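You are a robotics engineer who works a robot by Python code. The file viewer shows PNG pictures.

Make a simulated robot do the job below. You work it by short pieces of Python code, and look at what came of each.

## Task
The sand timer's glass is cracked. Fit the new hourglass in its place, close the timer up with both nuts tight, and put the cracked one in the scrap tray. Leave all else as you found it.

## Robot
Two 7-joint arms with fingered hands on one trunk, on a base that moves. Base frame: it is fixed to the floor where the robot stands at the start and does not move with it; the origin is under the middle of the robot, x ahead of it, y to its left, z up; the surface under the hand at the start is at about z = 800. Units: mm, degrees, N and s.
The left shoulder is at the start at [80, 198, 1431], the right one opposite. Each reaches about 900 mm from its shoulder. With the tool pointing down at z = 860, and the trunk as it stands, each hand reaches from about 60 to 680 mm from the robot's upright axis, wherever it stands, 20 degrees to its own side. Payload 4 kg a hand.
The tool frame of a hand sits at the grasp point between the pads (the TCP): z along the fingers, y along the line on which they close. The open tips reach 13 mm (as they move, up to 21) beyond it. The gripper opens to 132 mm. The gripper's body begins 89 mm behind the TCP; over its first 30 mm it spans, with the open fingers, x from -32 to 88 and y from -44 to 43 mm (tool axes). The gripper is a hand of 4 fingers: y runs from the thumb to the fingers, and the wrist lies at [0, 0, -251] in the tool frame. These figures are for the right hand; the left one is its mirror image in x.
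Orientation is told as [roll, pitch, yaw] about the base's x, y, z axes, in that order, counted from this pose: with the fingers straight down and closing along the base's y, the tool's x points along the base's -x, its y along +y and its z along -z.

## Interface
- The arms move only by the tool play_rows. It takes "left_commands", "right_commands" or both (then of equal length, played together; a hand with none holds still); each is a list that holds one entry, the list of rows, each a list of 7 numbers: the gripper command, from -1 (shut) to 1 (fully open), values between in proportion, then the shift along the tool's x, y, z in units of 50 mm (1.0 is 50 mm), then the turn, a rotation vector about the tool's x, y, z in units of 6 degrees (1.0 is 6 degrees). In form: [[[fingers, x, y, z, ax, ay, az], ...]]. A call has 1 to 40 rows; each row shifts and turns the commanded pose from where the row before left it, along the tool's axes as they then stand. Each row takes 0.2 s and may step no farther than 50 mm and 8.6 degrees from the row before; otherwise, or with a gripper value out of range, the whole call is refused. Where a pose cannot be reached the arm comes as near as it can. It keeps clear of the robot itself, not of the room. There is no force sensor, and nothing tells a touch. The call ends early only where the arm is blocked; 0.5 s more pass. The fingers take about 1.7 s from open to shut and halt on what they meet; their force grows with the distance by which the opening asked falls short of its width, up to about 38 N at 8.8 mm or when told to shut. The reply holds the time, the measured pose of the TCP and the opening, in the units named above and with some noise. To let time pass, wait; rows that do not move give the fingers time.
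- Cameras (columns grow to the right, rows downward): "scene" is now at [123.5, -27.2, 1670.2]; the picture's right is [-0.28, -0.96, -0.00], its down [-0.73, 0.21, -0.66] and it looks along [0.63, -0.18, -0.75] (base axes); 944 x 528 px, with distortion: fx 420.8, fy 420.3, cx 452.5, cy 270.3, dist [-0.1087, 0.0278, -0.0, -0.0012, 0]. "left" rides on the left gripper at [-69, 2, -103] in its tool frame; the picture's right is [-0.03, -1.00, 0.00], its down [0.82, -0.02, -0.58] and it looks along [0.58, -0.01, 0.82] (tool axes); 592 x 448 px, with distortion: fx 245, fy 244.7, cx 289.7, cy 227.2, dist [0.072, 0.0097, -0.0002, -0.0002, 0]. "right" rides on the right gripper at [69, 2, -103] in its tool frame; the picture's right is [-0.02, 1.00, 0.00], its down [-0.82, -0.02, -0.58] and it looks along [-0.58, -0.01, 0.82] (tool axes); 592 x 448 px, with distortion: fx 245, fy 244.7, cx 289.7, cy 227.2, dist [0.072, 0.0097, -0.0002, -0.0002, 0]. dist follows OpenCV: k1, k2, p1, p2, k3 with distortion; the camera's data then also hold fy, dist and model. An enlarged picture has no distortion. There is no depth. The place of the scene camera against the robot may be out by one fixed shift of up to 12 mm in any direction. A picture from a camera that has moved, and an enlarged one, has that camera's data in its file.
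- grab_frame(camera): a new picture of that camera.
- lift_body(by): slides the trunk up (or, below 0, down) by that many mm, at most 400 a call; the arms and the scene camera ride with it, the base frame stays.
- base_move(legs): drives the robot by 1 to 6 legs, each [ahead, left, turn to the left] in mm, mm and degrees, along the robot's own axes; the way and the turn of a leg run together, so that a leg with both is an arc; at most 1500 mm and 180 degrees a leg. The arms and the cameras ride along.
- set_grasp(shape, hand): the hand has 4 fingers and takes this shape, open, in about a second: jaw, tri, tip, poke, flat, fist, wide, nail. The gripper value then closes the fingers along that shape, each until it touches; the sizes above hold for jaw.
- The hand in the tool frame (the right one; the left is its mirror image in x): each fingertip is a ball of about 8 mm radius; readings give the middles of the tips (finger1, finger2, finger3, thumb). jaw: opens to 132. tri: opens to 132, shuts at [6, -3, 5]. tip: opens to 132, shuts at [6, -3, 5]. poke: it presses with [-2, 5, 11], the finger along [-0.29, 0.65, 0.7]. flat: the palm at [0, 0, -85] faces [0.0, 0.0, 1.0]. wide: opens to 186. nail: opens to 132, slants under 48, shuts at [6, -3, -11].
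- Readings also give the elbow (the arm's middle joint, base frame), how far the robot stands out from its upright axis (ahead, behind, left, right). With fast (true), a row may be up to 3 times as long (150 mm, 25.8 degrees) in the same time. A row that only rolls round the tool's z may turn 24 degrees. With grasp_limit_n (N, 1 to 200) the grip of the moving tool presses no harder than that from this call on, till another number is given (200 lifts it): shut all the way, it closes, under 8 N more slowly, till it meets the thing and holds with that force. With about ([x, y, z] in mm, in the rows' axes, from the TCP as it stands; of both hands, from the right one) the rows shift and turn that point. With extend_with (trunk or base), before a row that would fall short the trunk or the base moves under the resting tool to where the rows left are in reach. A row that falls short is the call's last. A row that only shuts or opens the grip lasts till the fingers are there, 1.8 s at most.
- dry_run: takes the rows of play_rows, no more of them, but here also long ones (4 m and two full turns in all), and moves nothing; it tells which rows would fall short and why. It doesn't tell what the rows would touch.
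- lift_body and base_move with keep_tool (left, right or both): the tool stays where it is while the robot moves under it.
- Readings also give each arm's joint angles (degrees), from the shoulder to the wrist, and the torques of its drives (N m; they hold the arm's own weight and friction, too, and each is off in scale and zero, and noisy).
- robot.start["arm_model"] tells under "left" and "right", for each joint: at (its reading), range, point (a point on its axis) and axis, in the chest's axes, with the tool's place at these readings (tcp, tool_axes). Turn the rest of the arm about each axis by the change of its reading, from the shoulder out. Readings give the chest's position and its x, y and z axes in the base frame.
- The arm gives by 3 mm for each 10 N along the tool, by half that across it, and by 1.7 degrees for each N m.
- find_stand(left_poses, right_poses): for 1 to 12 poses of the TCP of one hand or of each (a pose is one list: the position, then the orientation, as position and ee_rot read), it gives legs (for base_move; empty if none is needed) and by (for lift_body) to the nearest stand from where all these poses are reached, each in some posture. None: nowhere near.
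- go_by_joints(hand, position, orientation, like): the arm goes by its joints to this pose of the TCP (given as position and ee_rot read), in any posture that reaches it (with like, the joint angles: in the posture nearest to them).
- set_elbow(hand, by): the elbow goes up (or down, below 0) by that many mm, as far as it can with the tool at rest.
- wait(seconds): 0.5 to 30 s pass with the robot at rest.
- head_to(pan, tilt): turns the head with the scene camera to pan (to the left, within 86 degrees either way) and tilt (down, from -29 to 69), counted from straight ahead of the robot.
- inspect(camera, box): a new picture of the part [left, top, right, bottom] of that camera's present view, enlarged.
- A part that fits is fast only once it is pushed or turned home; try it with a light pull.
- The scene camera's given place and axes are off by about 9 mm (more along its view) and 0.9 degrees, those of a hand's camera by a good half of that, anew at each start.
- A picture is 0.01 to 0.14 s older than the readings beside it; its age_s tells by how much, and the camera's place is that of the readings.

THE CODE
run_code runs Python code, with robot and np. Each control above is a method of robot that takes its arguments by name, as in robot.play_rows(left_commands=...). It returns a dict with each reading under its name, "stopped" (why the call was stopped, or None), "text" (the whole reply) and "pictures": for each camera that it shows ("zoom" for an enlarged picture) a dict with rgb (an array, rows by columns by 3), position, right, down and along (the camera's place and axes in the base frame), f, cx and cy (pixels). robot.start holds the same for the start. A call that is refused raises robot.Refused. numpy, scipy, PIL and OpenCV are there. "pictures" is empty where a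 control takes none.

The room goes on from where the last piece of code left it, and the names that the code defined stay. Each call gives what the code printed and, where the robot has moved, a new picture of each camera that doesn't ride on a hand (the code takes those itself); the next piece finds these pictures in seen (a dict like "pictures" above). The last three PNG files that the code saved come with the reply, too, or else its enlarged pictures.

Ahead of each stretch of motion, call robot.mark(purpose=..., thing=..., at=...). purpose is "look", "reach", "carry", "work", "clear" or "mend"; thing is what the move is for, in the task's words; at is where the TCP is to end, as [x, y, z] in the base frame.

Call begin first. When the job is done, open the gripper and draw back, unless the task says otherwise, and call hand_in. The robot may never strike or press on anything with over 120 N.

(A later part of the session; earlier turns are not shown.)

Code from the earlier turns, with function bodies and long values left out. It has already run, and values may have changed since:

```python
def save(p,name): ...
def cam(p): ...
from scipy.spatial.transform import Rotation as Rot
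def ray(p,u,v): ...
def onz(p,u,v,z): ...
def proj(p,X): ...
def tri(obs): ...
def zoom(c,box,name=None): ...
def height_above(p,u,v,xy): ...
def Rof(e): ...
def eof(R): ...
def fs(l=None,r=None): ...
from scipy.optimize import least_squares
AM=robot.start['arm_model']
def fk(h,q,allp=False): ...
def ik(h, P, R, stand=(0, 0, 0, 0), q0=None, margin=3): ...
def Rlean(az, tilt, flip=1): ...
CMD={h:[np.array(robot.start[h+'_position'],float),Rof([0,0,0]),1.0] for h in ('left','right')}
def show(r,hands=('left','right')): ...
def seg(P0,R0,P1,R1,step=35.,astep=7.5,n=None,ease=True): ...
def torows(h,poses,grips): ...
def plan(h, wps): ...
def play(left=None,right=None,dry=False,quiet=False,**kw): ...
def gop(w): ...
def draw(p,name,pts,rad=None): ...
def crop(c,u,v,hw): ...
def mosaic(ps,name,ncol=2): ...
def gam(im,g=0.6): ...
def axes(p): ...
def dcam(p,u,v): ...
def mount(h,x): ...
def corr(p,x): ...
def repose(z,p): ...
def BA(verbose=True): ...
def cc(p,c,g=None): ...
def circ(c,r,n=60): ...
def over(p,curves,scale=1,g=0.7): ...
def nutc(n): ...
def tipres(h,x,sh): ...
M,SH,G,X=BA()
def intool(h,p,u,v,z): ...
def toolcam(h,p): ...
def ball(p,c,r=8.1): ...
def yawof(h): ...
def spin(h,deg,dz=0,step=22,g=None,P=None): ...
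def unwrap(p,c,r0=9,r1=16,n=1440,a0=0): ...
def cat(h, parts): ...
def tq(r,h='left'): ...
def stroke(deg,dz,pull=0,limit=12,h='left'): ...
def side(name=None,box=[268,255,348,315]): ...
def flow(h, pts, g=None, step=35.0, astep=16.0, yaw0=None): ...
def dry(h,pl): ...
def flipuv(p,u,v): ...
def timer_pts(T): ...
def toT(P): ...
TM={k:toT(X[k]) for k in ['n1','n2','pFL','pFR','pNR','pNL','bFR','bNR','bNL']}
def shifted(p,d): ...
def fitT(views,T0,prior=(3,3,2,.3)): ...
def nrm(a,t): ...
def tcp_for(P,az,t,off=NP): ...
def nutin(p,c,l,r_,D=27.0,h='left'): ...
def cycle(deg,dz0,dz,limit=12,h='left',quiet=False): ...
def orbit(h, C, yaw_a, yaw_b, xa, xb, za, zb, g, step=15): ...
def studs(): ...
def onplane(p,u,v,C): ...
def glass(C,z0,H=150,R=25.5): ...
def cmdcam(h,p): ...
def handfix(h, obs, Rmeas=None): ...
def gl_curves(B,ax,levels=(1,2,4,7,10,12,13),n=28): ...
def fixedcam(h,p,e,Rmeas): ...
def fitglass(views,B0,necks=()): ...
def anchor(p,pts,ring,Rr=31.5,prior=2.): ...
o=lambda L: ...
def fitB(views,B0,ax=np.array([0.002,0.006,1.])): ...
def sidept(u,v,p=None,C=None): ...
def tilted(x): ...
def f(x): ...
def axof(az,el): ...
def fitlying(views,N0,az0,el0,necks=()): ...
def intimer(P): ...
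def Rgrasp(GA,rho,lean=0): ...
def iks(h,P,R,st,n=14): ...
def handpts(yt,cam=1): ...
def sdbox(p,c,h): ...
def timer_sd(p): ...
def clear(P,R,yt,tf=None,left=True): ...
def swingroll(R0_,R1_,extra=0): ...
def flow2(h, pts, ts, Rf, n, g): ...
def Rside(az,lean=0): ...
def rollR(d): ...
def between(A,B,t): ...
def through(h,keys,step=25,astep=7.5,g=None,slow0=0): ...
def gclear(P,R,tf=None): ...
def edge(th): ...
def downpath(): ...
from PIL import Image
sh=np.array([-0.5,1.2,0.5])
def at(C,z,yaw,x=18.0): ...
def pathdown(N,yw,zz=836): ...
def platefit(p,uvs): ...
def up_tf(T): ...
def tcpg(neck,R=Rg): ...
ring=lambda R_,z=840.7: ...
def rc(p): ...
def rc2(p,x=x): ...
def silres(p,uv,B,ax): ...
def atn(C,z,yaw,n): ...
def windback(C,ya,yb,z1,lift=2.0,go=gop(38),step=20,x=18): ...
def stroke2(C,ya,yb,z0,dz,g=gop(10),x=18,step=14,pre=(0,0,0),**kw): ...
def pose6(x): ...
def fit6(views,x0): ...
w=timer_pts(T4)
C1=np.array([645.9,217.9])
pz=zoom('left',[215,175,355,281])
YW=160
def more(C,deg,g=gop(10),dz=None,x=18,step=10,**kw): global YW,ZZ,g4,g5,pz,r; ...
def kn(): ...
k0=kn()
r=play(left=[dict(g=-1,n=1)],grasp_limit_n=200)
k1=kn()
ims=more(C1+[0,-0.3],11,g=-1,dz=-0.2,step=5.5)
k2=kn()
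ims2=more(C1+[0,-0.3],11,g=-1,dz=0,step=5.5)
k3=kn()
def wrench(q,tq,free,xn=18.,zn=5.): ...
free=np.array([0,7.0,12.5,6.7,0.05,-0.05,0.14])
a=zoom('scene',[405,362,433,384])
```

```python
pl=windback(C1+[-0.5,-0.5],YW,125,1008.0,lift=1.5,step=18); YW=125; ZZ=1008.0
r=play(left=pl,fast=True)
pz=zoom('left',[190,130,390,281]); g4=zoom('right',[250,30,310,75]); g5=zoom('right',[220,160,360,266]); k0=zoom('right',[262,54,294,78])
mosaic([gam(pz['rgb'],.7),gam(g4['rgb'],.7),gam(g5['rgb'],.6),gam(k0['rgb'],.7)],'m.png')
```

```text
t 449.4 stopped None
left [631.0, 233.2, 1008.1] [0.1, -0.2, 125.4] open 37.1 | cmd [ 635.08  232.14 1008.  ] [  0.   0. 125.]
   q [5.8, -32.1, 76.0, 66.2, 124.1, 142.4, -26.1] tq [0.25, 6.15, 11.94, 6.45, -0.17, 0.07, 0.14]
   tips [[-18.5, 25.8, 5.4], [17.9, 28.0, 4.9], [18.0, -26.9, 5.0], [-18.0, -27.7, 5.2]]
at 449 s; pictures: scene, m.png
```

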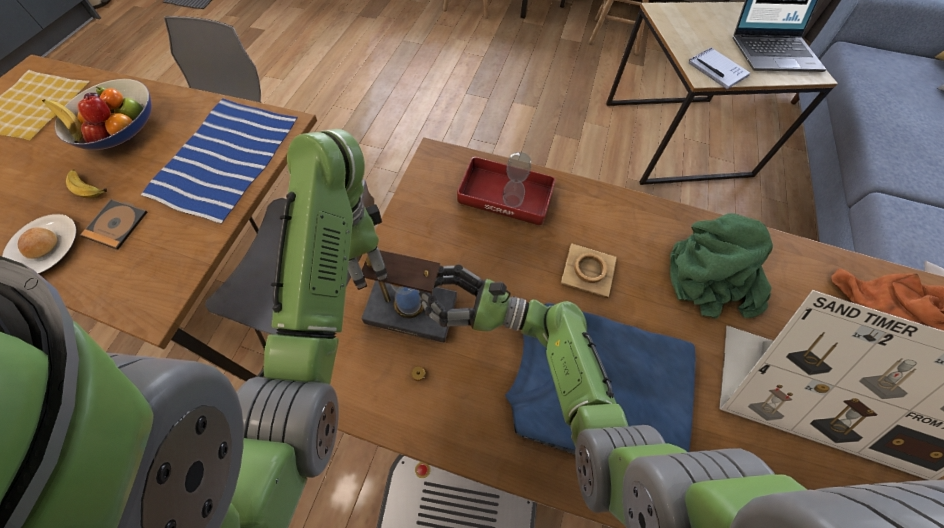

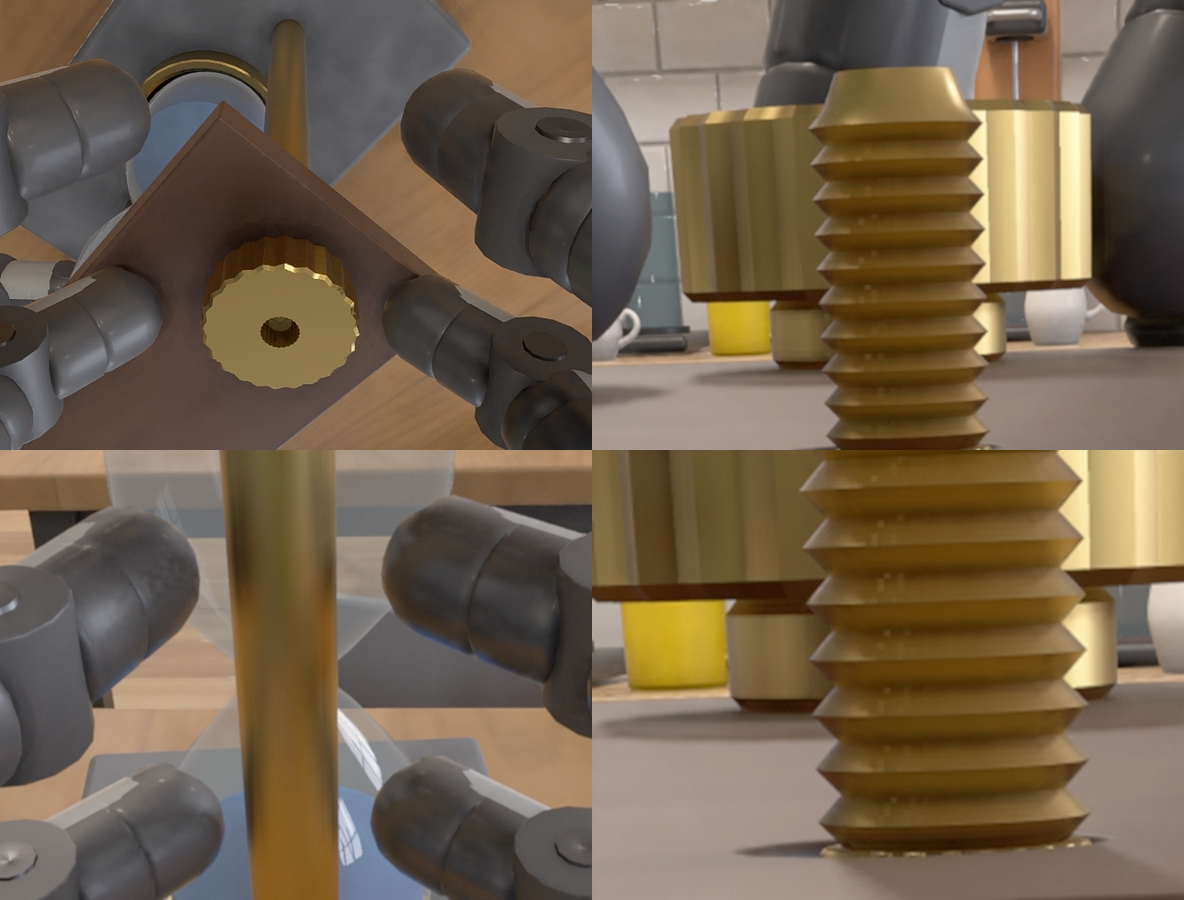

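```python
print(nutin(pz,(280.5,332),(202,324),(359,336)))
C1=C1+[0.3,-0.6]
P=at(C1,ZZ,YW); R=CMD['left'][1]
r=play(left=([(P,R),(P,R)],[gop(38),-1]),grasp_limit_n=200)
def kn(): return zoom('right',[258,36,308,74])
ks=[kn()]; ls=[zoom('left',[215,175,355,281])]
def wr(): 
    q=r['left_joint angles']; return wrench(q,r['left_joint torques'],np.array([0,6.3,12.2,6.6,0.0,0.0,0.14]))
print(wr())
for i in range(2):
    more(C1,10,g=-1,dz=0,step=5); ks.append(kn()); ls.append(pz); print(wr())
mosaic([gam(k['rgb'],.7) for k in ks+ls],'k.png',ncol=3)
```

```text
[18.94 -1.33  2.56]
t 454.8 stopped None
left [634.0, 230.6, 1007.1] [0.1, -0.3, 125.4] open 7.8 | cmd [ 635.88  232.04 1008.  ] [  0.   0. 125.]
   q [5.5, -31.7, 75.7, 66.0, 124.1, 142.3, -25.7] tq [0.49, 6.04, 12.49, 7.04, -0.37, 0.15, 0.18]
   tips [[-18.5, 4.6, 3.8], [17.9, 17.4, 4.5], [17.8, -18.0, 4.3], [-18.9, -4.1, 3.4]]
(array([-3.4,  1.2,  3. ]), np.float64(0.077))
yaw 115 pos [636.4, 232.7, 1006.2] [0.0, -0.4, 116.0] tq [1.15, 7.09, 13.1, 7.07, -0.67, -0.59, -0.26] tips [[17.9, 17.4, 4.5], [17.8, -18.0, 4.3]] | R tq [0.02, 8.89, 7.06, 5.82, 0.88, -0.14, -0.08] [637.8, 121.5, 930.3] 20.1
(array([-2. ,  3.5,  3.1]), np.float64(-0.393))
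yaw 105 pos [639.9, 234.2, 1007.2] [0.0, -0.4, 106.2] tq [1.54, 7.08, 12.59, 6.92, -1.55, -1.05, -0.26] tips [[17.9, 17.4, 4.5], [17.8, -18.0, 4.3]] | R tq [-0.03, 9.52, 7.31, 5.47, 0.95, -0.15, -0.04] [637.6, 121.4, 930.4] 20.1
(array([-2.9,  6.5,  2.7]), np.float64(-0.382))
at 459 s; pictures: scene, k.png
```

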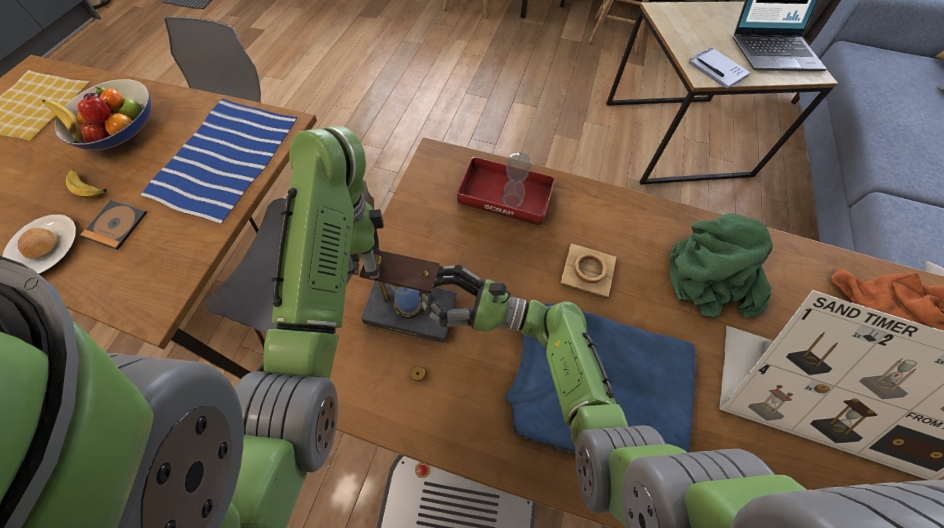

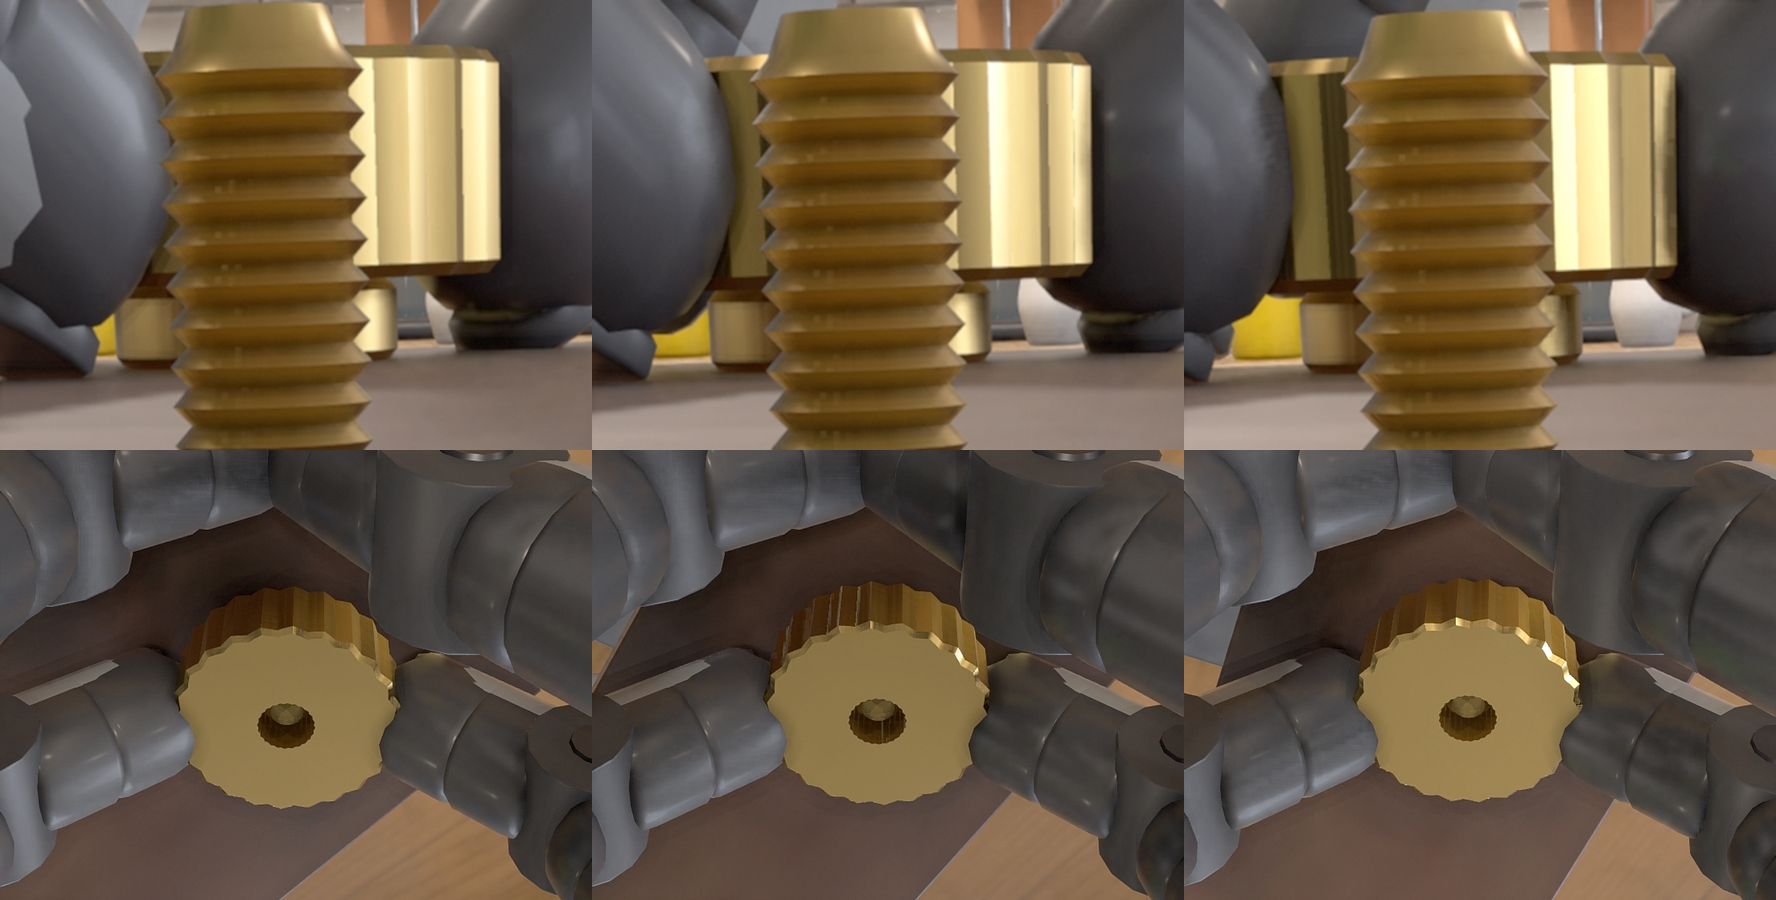

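```python
from scipy.ndimage import map_coordinates, gaussian_filter
def knurl(p,c,z=3.5,th=(-50,50),dbg=False):
    # phase of the ridges on the far rim, as an angle about the upright (anticlockwise from above), in the tool
    t,R=mount('left',M['left']); q=dict(p); q['position']=t; q['right'],q['down'],q['along']=R.T
    c0=intool('left',p,*c,z); im=p['rgb'].astype(float); ch=gaussian_filter(im[...,1]-im[...,2],0.7)
    ths=np.arange(th[0],th[1],0.5); rs=np.arange(11,15.5,0.04); out=[]
    for a in np.radians(ths):
        Q=c0+np.stack([rs*np.cos(a),-rs*np.sin(a),0*rs],1); uv=proj(q,Q); v=map_coordinates(ch,[uv[:,1],uv[:,0]],order=1)
        g_=np.clip(-np.gradient(v),0,None)**3; out.append((g_*rs).sum()/g_.sum())
    out=np.array(out); res={}
    for N in (20,22,24):
        a=np.radians(ths); A=np.stack([np.ones_like(a),np.cos(a),np.sin(a),np.cos(N*a),np.sin(N*a)],1); x,*_=np.linalg.lstsq(A,out,rcond=None)
        res[N]=(round(np.degrees(np.arctan2(x[4],x[3]))/N,2),round(np.hypot(x[3],x[4]),3))
    return res
for p,c,yw in zip(ls,[(286,276),(285,271),(284,268)],[125.4,116.0,106.2]):
    k=knurl(p,c); print(yw,k,{N:round((k[N][0]+yw)%(360/N),2) for N in k})
```

```text
125.4 {20: (np.float64(5.71), np.float64(0.006)), 22: (np.float64(-2.62), np.float64(0.149)), 24: (np.float64(-2.45), np.float64(0.219))} {20: np.float64(5.11), 22: np.float64(8.23), 24: np.float64(2.95)}
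116.0 {20: (np.float64(-4.87), np.float64(0.01)), 22: (np.float64(4.49), np.float64(0.147)), 24: (np.float64(4.12), np.float64(0.226))} {20: np.float64(3.13), 22: np.float64(5.94), 24: np.float64(0.12)}
106.2 {20: (np.float64(2.87), np.float64(0.005)), 22: (np.float64(6.43), np.float64(0.146)), 24: (np.float64(5.94), np.float64(0.218))} {20: np.float64(1.07), 22: np.float64(14.45), 24: np.float64(7.14)}
at 459 s; pictures: none, as the robot has not moved
```

```python
def knurl2(p,c0=(18.5,0.),z=3.5,th=(-52,52),N=24,h='left'):
    t,R=mount(h,M[h]); q=dict(p); q['position']=t; q['right'],q['down'],q['along']=R.T
    c0=np.r_[c0,z].astype(float); im=p['rgb'].astype(float); ch=gaussian_filter(im[...,1]-im[...,2],0.7)
    a=np.radians(np.arange(th[0],th[1],0.5))
    for it,rs in enumerate([np.arange(9.5,17,0.05),np.arange(11.5,15,0.04),np.arange(12,14.5,0.03)]):
        out=[]
        for b in a:
            Q=c0+np.stack([rs*np.cos(b),-rs*np.sin(b),0*rs],1); uv=proj(q,Q); v=map_coordinates(ch,[uv[:,1],uv[:,0]],order=1)
            g_=np.clip(-np.gradient(v),0,None)**4; out.append((g_*rs).sum()/(g_.sum()+1e-12))
        out=np.array(out)-13.25; A=np.stack([np.cos(a),-np.sin(a),np.cos(N*a),np.sin(N*a)],1)
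        x=least_squares(lambda x:A@x-out,np.zeros(4),loss='soft_l1',f_scale=0.15).x; c0[:2]+=x[:2]
    return np.degrees(np.arctan2(x[3],x[2]))/N,np.hypot(x[2],x[3]),c0[:2]
for p,yw in zip(ls,[125.4,116.0,106.2]):
    ph_,am,c_=knurl2(p); print(yw,round((ph_+yw)%15,2),round(am,2),c_)
def tighten(C,n,deg=12,last=None,stall=2):
    global PHW
    ims=[]; st=0; tot=0
    for i in range(n):
        yw0=r['left_ee_rot'][2]; out=more(C,deg,g=-1,dz=-deg/360,step=deg/2); yw=r['left_ee_rot'][2]
        ph_,am,c_=knurl2(pz); phw=(ph_+yw)%15; dh=(yw0-yw)%360; dn=(PHW-phw+1.5)%15-1.5; PHW=phw; tot+=dn
        F,tz=wr(); print('   hand turned %.1f nut %.1f amp %.2f centre %s F %s torque %.2f'%(dh,dn,am,c_,F,tz)); ims=out
        st=st+1 if dn<3 else 0
        if st>=stall or r['stopped'] or np.linalg.norm(F[:2])>12 or abs(c_[0]-18.5)>3.5: break
    print('total',tot); return ims
PHW=(ph_+106.2)%15
C1=C1+[0.2,-0.7]
ims=tighten(C1,4)
mosaic(ims,'m.png',ncol=3)
```

```text
125.4 2.83 0.22 [18.58 -0.27]
116.0 0.08 0.23 [17.9  -0.12]
106.2 7.2 0.21 [17.45  0.04]
yaw 93 pos [643.3, 231.7, 1006.9] [0.0, -0.4, 93.5] tq [1.99, 7.36, 13.99, 8.11, -1.93, -1.21, 0.05] tips [[18.4, 16.2, 3.8], [17.8, -15.9, 4.3]] | R tq [-0.32, 8.81, 7.47, 5.85, 0.91, -0.13, -0.04] [636.9, 120.1, 929.4] 20.1
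   hand turned 12.7 nut 10.8 amp 0.16 centre [17.1  -2.18] F [-2.1  7.7  5.1] torque -0.07
yaw 81 pos [644.0, 230.9, 1007.0] [0.5, -0.2, 81.3] tq [1.98, 9.31, 14.08, 7.81, -1.98, -2.0, 0.2] tips [[18.2, 5.4, -0.6], [17.9, -4.3, -0.9]] | R tq [0.62, 10.86, 8.12, 5.82, 1.33, 0.17, -0.04] [634.6, 120.1, 928.5] 20.5
   hand turned 12.2 nut -0.1 amp 0.36 centre [19.15  1.07] F [4.8 8.  0.7] torque -0.01
yaw 69 pos [649.1, 230.1, 1008.0] [0.5, 0.1, 69.4] tq [2.06, 8.02, 12.29, 7.06, -2.14, -2.59, 0.18] tips [[18.0, 4.3, 4.1], [18.0, -6.5, 5.4]] | R tq [0.22, 9.7, 8.29, 6.17, 1.2, 0.35, -0.02] [634.9, 120.0, 930.5] 20.5
   hand turned 11.9 nut 12.9 amp 0.22 centre [17.77  0.09] F [ 7.9  8.5 -4.8] torque -0.04
yaw 57 pos [652.4, 229.4, 1009.7] [0.4, 0.1, 57.6] tq [1.83, 8.56, 12.4, 6.69, -1.58, -2.13, -0.09] tips [[18.2, 3.2, 2.1], [18.0, -6.5, 5.4]] | R tq [0.33, 10.38, 8.35, 6.29, 1.33, 0.52, -0.1] [634.7, 119.5, 929.2] 20.1
   hand turned 11.8 nut 8.9 amp 0.09 centre [16.92  0.19] F [ 6.   6.7 -3.5] torque -0.26
total 32.57280742717353
at 465 s; pictures: scene, m.png
```

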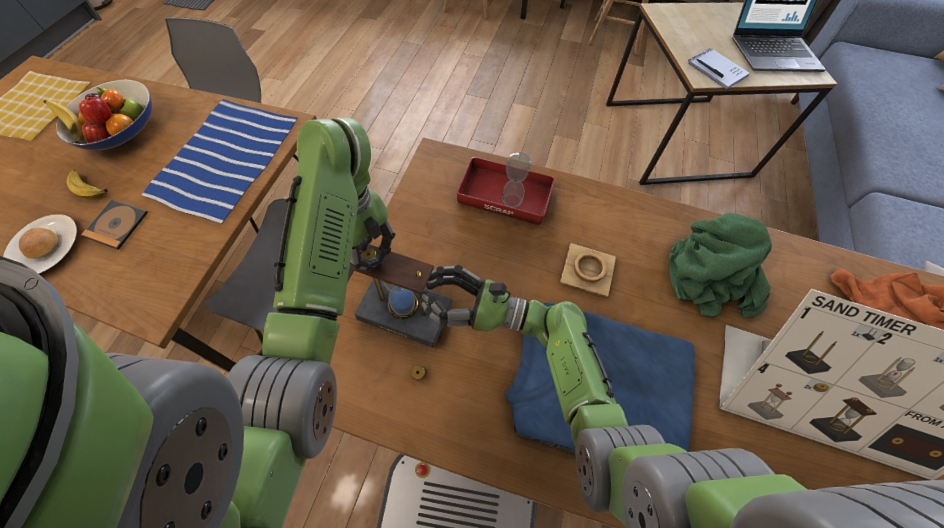

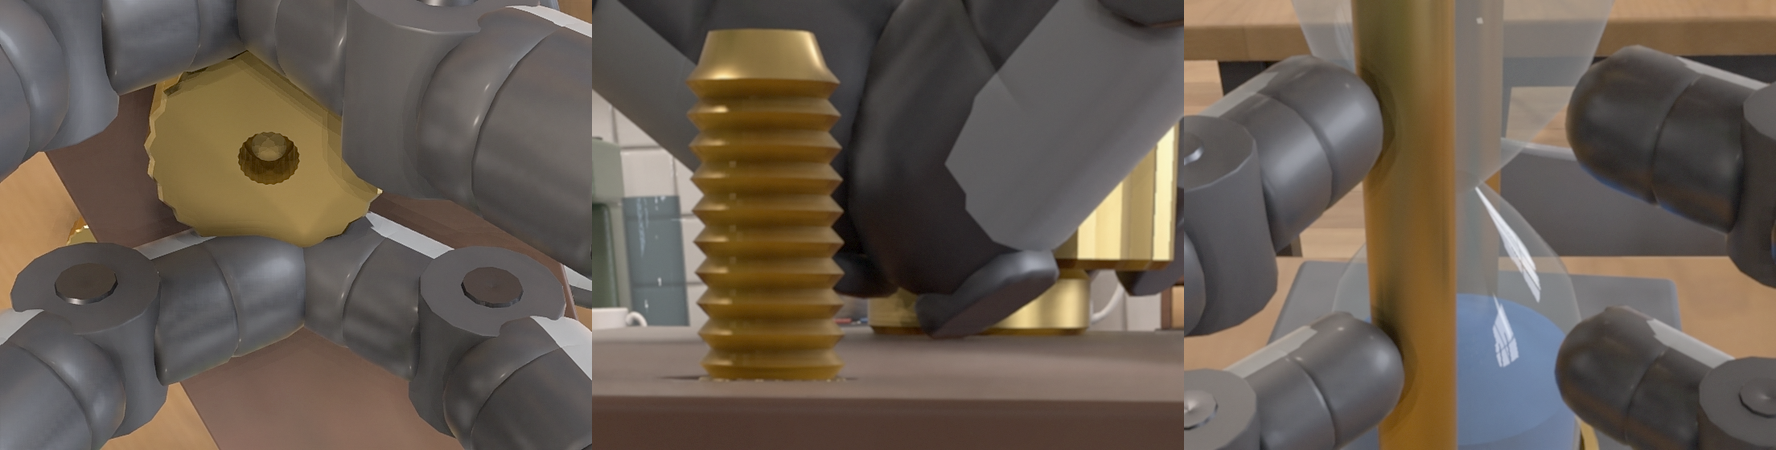

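```python
print(r['text'])
pf=robot.grab_frame(camera='right')['pictures']['right']; pl_=robot.grab_frame(camera='left')['pictures']['left']
ps=zoom('scene',[345,245,475,355])
mosaic([pf['rgb'],pl_['rgb']],'m.png'); Image.fromarray(gam(ps['rgb'],.7)).save('s.png')
psc=shifted(cc(ps,'scene'),sh+[-1.37,-0.46,1.2])
for k in TM: print(k,np.round(proj(psc,w(TM[k])),1))
```

```text
time_s: 465.5
left_position: [652.4, 229.4, 1009.7]
left_ee_rot: [0.4, 0.1, 57.6]
left_opening: 0.0
left_shape: tri
left_fingertips: [[-18.0, 7.4, 5.9], [18.2, 3.2, 2.1], [18.0, -6.5, 5.4], [-18.9, -0.9, 2.8]]
left_joint angles: [5.0, -31.0, 84.8, 51.8, 130.0, 134.4, -87.2]
left_joint torques: [1.83, 8.56, 12.4, 6.69, -1.58, -2.13, -0.09]
left_elbow: [351.7, 203.0, 1211.8]
right_position: [634.7, 119.5, 929.2]
right_ee_rot: [179.7, 88.2, 83.4]
right_opening: 20.1
right_shape: jaw
right_fingertips: [[17.6, 18.6, 5.3], [-18.1, 18.4, 5.4], [-18.0, -18.1, 4.9], [18.6, -18.4, 5.4]]
right_joint angles: [-12.0, 12.4, -8.8, 58.2, 126.7, -89.1, -3.7]
right_joint torques: [0.33, 10.38, 8.35, 6.29, 1.33, 0.52, -0.1]
right_elbow: [359.7, -182.3, 1098.3]
left joints allow a turn about the tool's z of: [90.0, -280.0]
trunk travel left (down, up): [-837.0, 3.0]
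robot x, y, heading: [202.2, -0.1, -0.1]
stands out: [513.0, 275.0, 316.0, 280.0]
chest position: [199.4, -1.8, 1428.0]
chest axes: [[1.0, -0.0013, 0.0002], [0.0013, 1.0, 0.0012], [-0.0002, -0.0012, 1.0]]
head pan, tilt: [10.0, 62.1]
n1 [305.9  61.4]
n2 [551.5 115.1]
pFL [293.7   9.3]
pFR [619.9  79.3]
pNR [581.6 211. ]
pNL [243.3 135. ]
bFR [697.2 216.1]
bNR [637.  435.5]
bNL [246.4 342.1]
t1 [307.3  65.3]
t2 [552. 119.]
bFL [326. 133.]
f1 [374.  254.8]
f2 [577.7 301.9]
at 465 s; pictures: m.png, s.png
```

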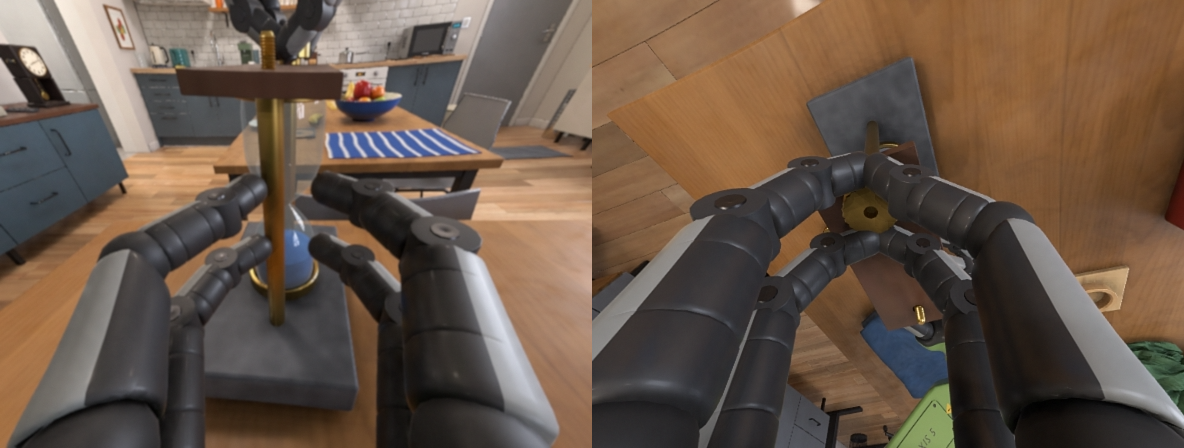

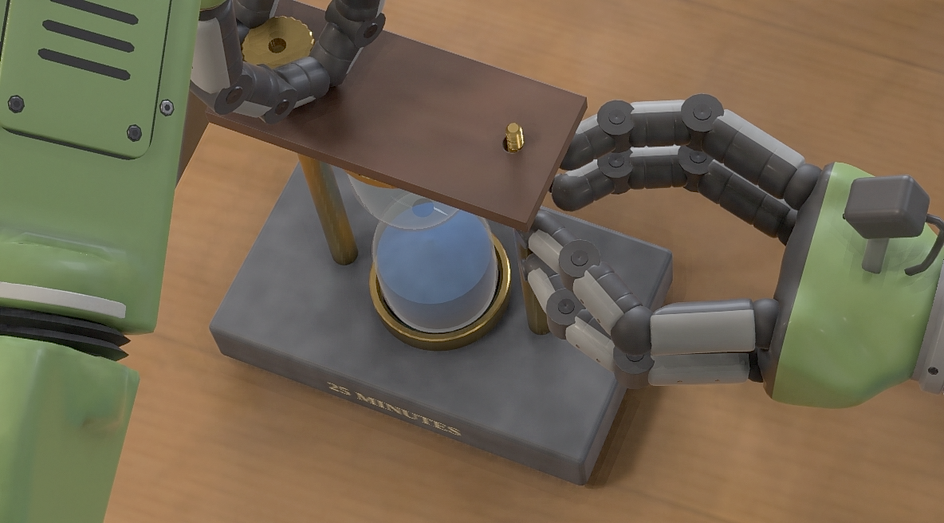

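```python
X6=fit6([(psc,{'pFR':(586,97),'pNR':(527,222),'t2':(513.5,129),'bFR':(672,250),'bNR':(586,466),'bNL':(209,328),'f1':(344,253),'f2':(540,324),'n1':(278,45)},1.0)],[637,181,-10,0.01,0.01,0])
w6=pose6(X6); print(w6(TM['t1']),w6(TM['t2']))
pz=zoom('left',[190,130,390,281]); Image.fromarray(gam(pz['rgb'],.7)).save('l.png')
print([intool('left',zoom('left',[215,175,355,281]),269,158,z) for z in (3,4,5)])
```

```text
pose [630.11 181.91 -10.82   2.12  -0.44   2.7 ] shifts [ 0.   -0.   -0.09] rms 1.039321249412934
[ 646.73  229.09 1003.89] [ 628.78  134.99 1004.63]
[array([1.5 , 1.81, 3.  ]), array([2.12, 1.85, 4.  ]), array([2.74, 1.88, 5.  ])]
at 465 s; pictures: l.png
```

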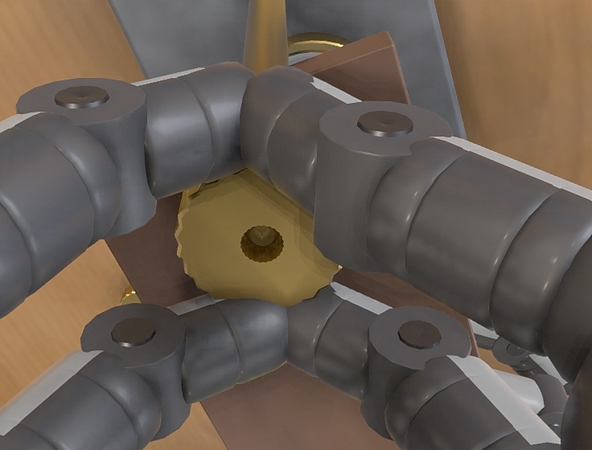

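```python
Pl0,Rl0,_=CMD['left']; Pr0,Rr0,_=CMD['right']; print(Pl0,Pr0)
Pl=Pl0+[-8.5,-3.0,-1.0]
Rr=Rside(81,-1.7); Pr1=Pr0+[-11,0,0]; Pr=np.array([626.0,131.0,928.4])
robot.mark(purpose='mend',thing='sand timer (stand it flat, steady its post)',at=[float(a) for a in Pl])
L=[(Pl0+(Pl-Pl0)*t,Rl0) for t in (0.25,0.55,0.85,1,1,1)]
Rw=[(Pr0+(Pr1-Pr0)*0.3,Rr0),(Pr0+(Pr1-Pr0)*0.65,Rside(82.7,-1.7)),(Pr1,Rside(82,-1.7)),((Pr1+Pr)/2+[-1,-1,0],Rr),(Pr,Rr),(Pr,Rr)]
r=play(left=(L,[-1]*6),right=(Rw,[gop(26)]*6))
pf=robot.grab_frame(camera='right')['pictures']['right']; g5=zoom('right',[220,160,360,266]); pz=zoom('left',[215,150,355,256])
ps=zoom('scene',[345,245,475,355]); psc=shifted(cc(ps,'scene'),sh+[-1.37,-0.46,1.2])
mosaic([pf['rgb'],gam(g5['rgb'],.6),gam(pz['rgb'],.7)],'m.png',ncol=3); Image.fromarray(gam(ps['rgb'],.7)).save('s.png')
print(wrench(r['left_joint angles'],r['left_joint torques'],np.array([0,6.8,12.4,6.6,0.0,0.0,0.14]),2,5))
```

```text
[ 656.2   231.7  1007.87] [639.  122.  928.4]
t 466.8 stopped None
left [644.7, 230.4, 1008.9] [0.3, 0.0, 57.6] open 0.0 | cmd [ 647.7   228.7  1006.87] [ 0.  0. 57.]
   q [4.9, -33.5, 85.4, 53.7, 129.8, 134.3, -87.2] tq [-0.34, 7.75, 11.96, 6.64, 0.46, -0.61, 0.05]
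   tips [[-18.0, 7.4, 5.9], [18.2, 3.2, 2.1], [19.0, -5.1, 5.5], [-18.9, -0.9, 2.8]]
right [623.4, 129.2, 929.9] [-179.2, 88.5, 81.6] open 25.4 | cmd [626.  131.  928.4] [180.   88.3  81. ]
   q [-14.6, 7.8, -8.1, 63.4, 126.5, -82.9, -5.7] tq [-0.05, 7.61, 7.09, 6.33, 0.94, -0.09, -0.03]
   tips [[18.0, 21.2, 5.3], [-18.3, 21.1, 4.7], [-18.1, -20.4, 5.5], [18.1, -21.6, 5.6]]
(array([ 5.8, -1. , -4.2]), np.float64(-0.1))
at 467 s; pictures: scene, m.png, s.png
```

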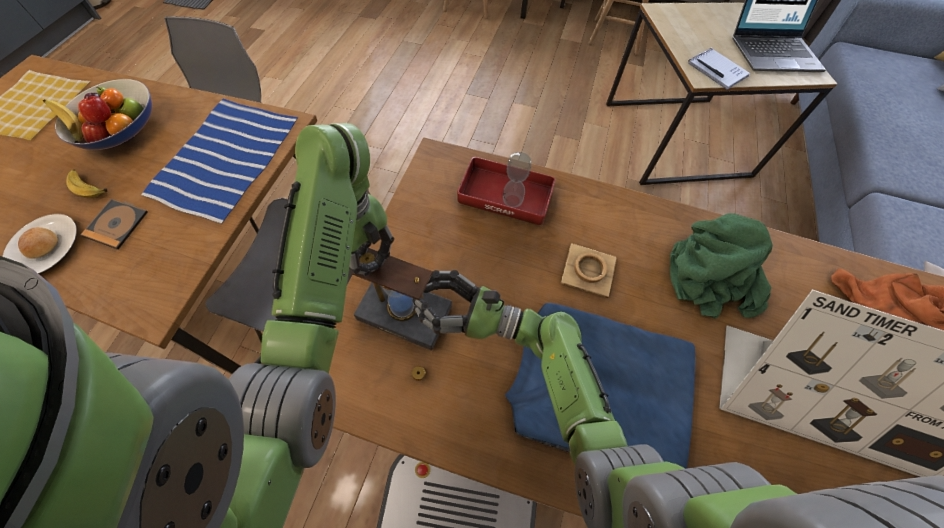

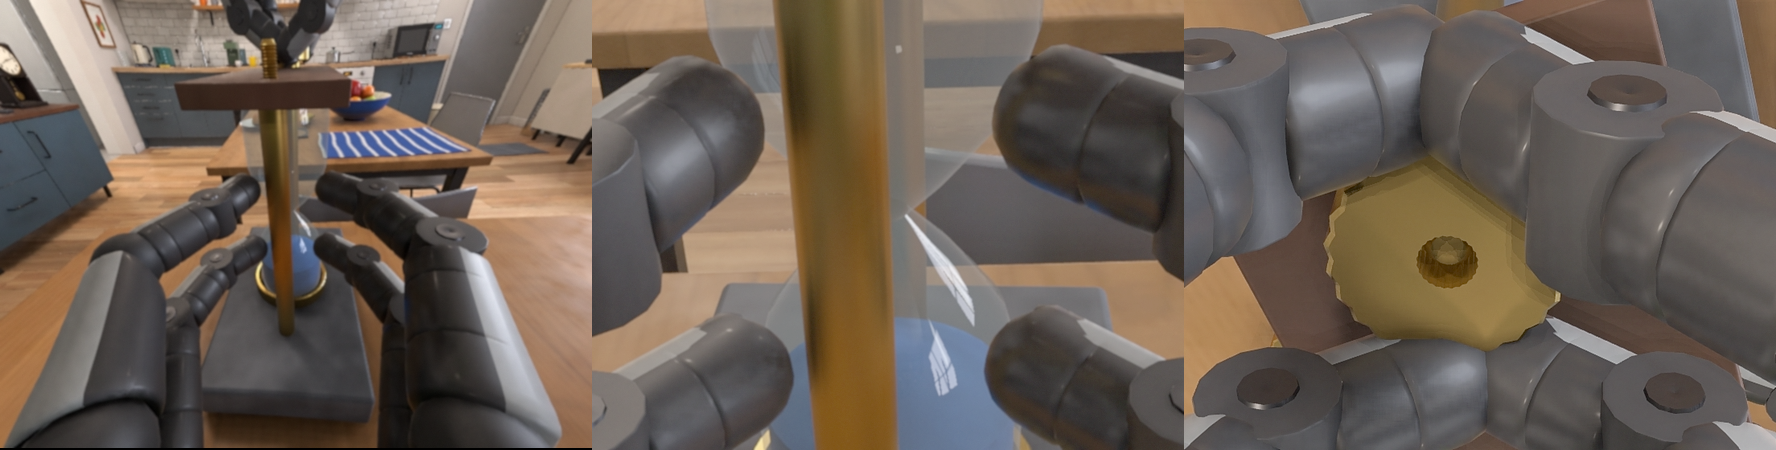

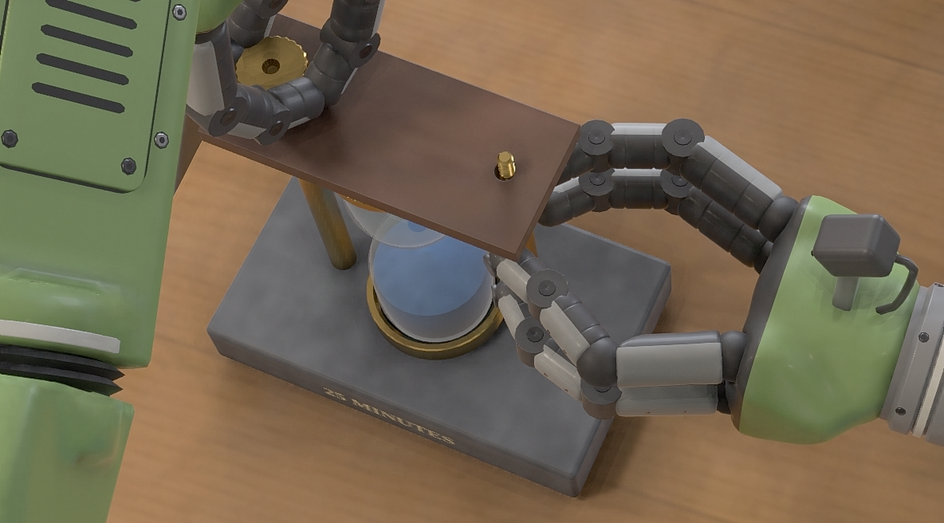

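```python
X6=fit6([(psc,{'pFR':(580,125),'pNR':(517,250),'t2':(505.5,157),'bFR':(671,266),'bNR':(578,478),'bNL':(207,330),'f1':(342,259),'n1':(271,66)},1.0)],[628,181,-12,0.01,0.01,0])
w6=pose6(X6); print(w6(TM['t1']),w6(TM['t2']))
print(intool('left',pz,263,262,4))
a=zoom('left',[240,178,290,232]); Image.fromarray(gam(a['rgb'],.7)).save('l.png')
b=zoom('scene',[358,247,382,268]); Image.fromarray(gam(b['rgb'],.7)).save('b.png')
for th in ((40,110),(50,100),(-110,-40)):
    print(knurl2(pz,c0=intool('left',pz,263,262,4)[:2],z=4,th=th))
```

```text
pose [628.53 183.68 -12.52   0.15  -0.21   0.46] shifts [-0.    0.    0.19] rms 1.0690176082919496
[ 639.58  231.05 1001.98] [ 618.81  137.53 1002.33]
[1.96 2.52 4.  ]
(np.float64(5.801599102893991), np.float64(0.48777999795083465), array([3.74, 3.99]))
(np.float64(-7.140874032459661), np.float64(0.390500385827496), array([4.05, 3.85]))
(np.float64(-6.563683285707989), np.float64(0.2476274672839545), array([1.52, 2.84]))
at 467 s; pictures: l.png, b.png
```

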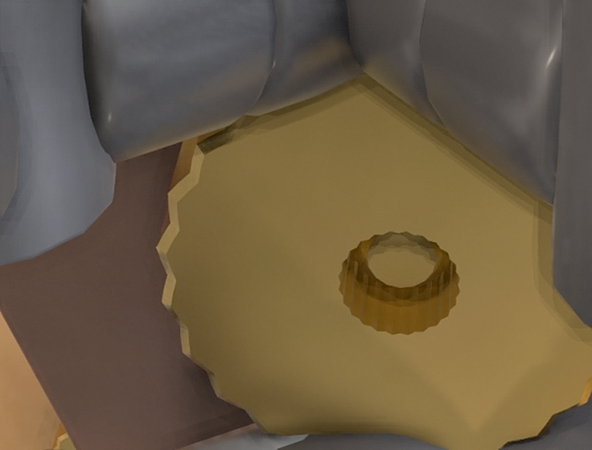

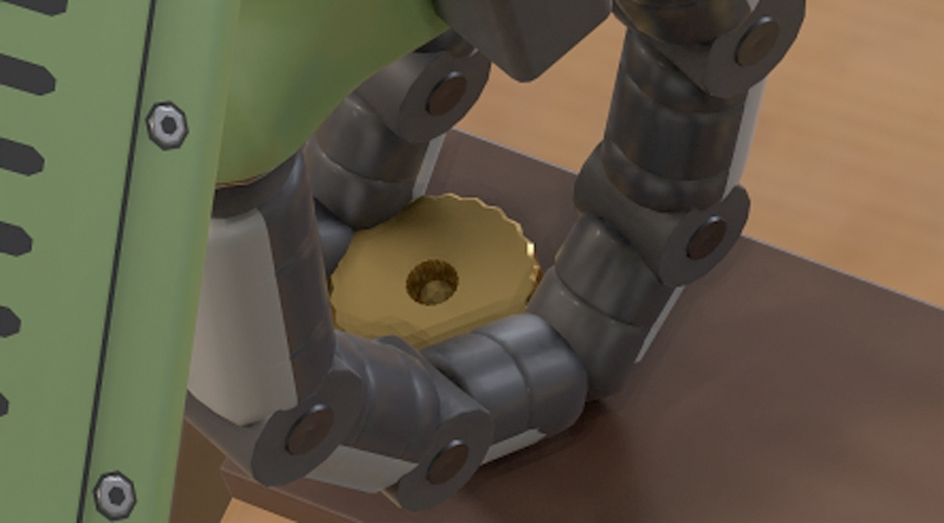

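```python
NW=np.array([2.0,2.3,0]); CW=(CMD['left'][0]+CMD['left'][1]@NW)[:2]+[-0.7,0]; ZW=CMD['left'][0][2]+0.3; YW=57
def wstep(deg,push=0.,n=2):
    global YW,r
    po=[(atn(CW,ZW,YW-deg*(i+1)/n,NW),Rlean(YW-deg*(i+1)/n,0)) for i in range(n)]; Pr0,Rr0,gr0=CMD['right']
    pr_=[(Pr0+Rr0@np.array([0,push*(i+1)/n,0]),Rr0) for i in range(n)]
    r=play(left=(po,[-1]*n),right=(pr_,[gr0]*n),quiet=True); YW-=deg
    print('yaw',r['left_ee_rot'],r['left_position'],'tq',r['left_joint torques'],'tips',r['left_fingertips'],'| R',r['right_position'],r['right_joint torques'])
    print('   ',wrench(r['left_joint angles'],r['left_joint torques'],np.array([0,7.2,12.4,6.6,0.0,0.0,0.14]),2,5))
    return [gam(zoom('left',[240,178,290,232])['rgb'],.7),gam(zoom('right',[220,160,360,266])['rgb'],.6),gam(zoom('right',[225,20,345,111])['rgb'],.7)]
im0=[gam(a['rgb'],.7),gam(g5['rgb'],.6),gam(zoom('right',[225,20,345,111])['rgb'],.7)]
robot.mark(purpose='work',thing='left nut',at=[float(x_) for x_ in CMD['left'][0]])
im1=wstep(10,3)
mosaic(im0+im1,'m.png',ncol=3)
```

```text
yaw [0.3, 0.0, 47.6] [645.1, 228.4, 1008.2] tq [0.18, 6.55, 12.74, 7.3, 0.27, -0.23, -0.04] tips [[-17.9, 6.8, 5.8], [18.2, 3.2, 2.1], [17.8, -6.2, 5.2], [-18.9, 2.7, 0.8]] | R [626.9, 129.7, 930.6] [0.12, 7.82, 7.62, 5.71, 0.88, 0.12, -0.01]
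    (array([ 1.2, -0.2, -0. ]), np.float64(-0.182))
at 468 s; pictures: scene, m.png
```

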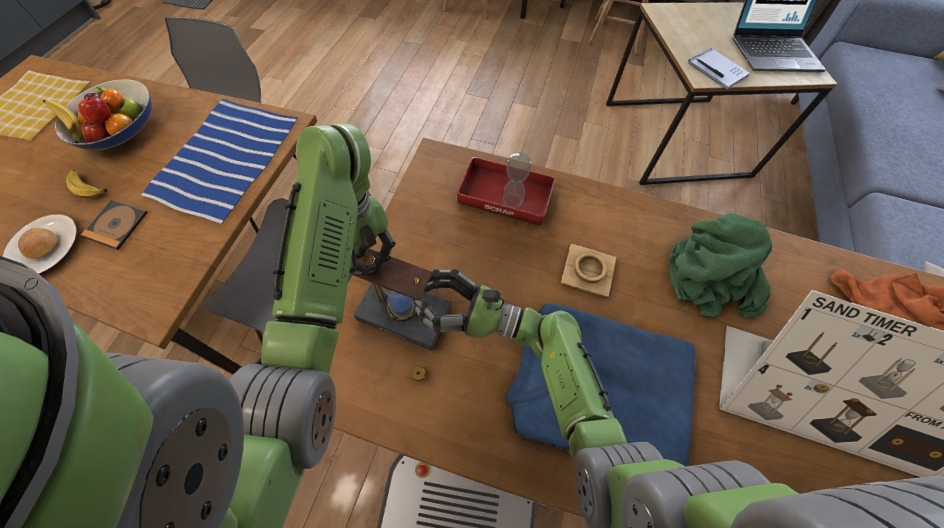

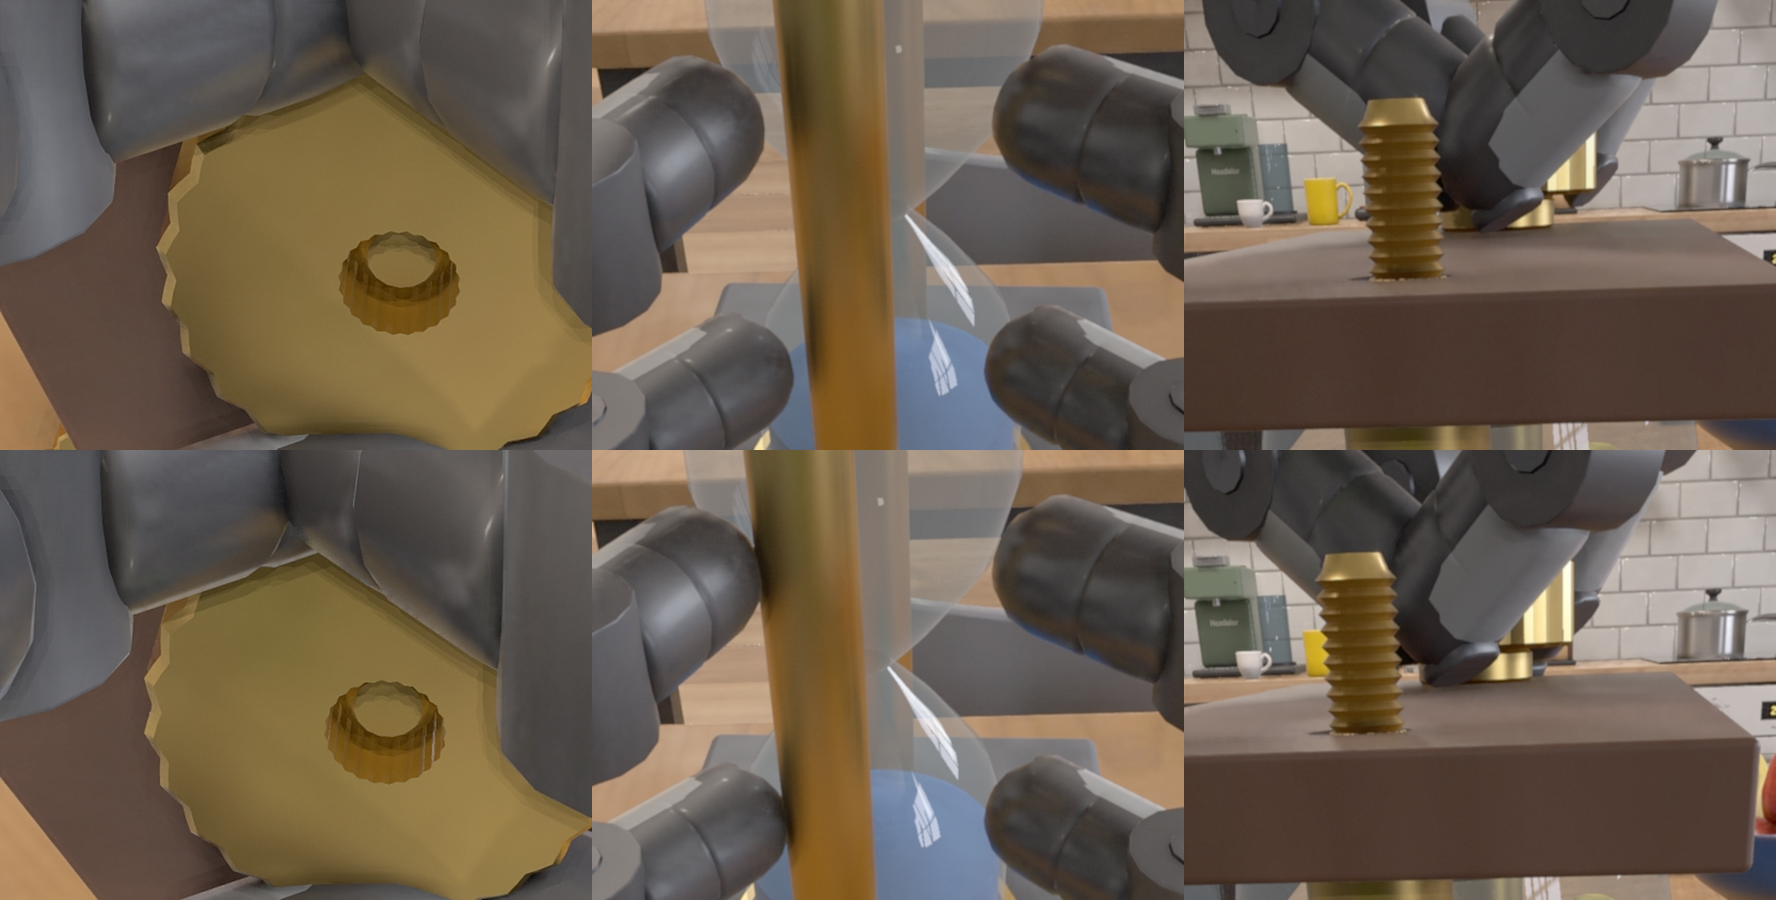

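```python
a=zoom('scene',[405,362,433,384]); ac=shifted(cc(a,'scene'),sh+[-1.37,-0.46,1.2])
im=a['rgb'].astype(float); mask=(im[...,1]-im[...,2]>45)&(im[...,0]-im[...,1]<38); ys,xs=np.nonzero(mask); print(xs.mean(),ys.mean(),onz(ac,xs.mean(),ys.mean(),813.5)); save(a,'n2.png')
N2=np.array([507.0,124.5]); Pn=at(N2,835,180)
P0,R0,_=CMD['left']; Pr0,Rr0,_=CMD['right']
pts=[(P0[0],P0[1],P0[2]+16,47),(P0[0]-12,P0[1]-5,P0[2]+34,54),(585,190,1044,85),(515,150,1005,125),(491,129,915,165),(Pn[0],Pn[1],Pn[2],180)]
po,gr=flow('left',pts,yaw0=47,step=30,astep=6.8,g=gop(38))
pl=([(P0,R0)]+po,[gop(38)]+gr); n=len(pl[0])
Pr=Pr0+Rr0@np.array([0,-6.5,2.0]); Rr=Rside(79,-1.7)
plR=([(Pr0,Rr0),((Pr0+Pr)/2,Rside(80,-1.7))]+[(Pr,Rr)]*(n-2),[gop(26)]*4+[gop(22)]*(n-4))
rows=np.array(torows('left',*pl)); print(np.linalg.norm(rows[:,1:4],axis=1).max()*50,np.linalg.norm(rows[:,4:],axis=1).max()*6)
rr=play(left=(list(pl[0]),list(pl[1])),right=(list(plR[0]),list(plR[1])),dry=True)
```

```text
457.68839690584156 272.3379567884769 [501.19 124.94 813.5 ]
32.015564154168786 7.021500811029997
23 rows: every row is in reach
left fingertips at the last pose, as now bent (base frame): [[469.0, 118.0, 829.0], [505.0, 122.0, 833.0], [505.0, 131.0, 830.0], [468.0, 121.0, 834.0]]
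right fingertips at the last pose, as now bent (base frame): [[642.0, 133.0, 947.0], [643.0, 134.0, 912.0], [601.0, 142.0, 911.0], [601.0, 141.0, 947.0]]
at 468 s; pictures: scene, n2.png
```

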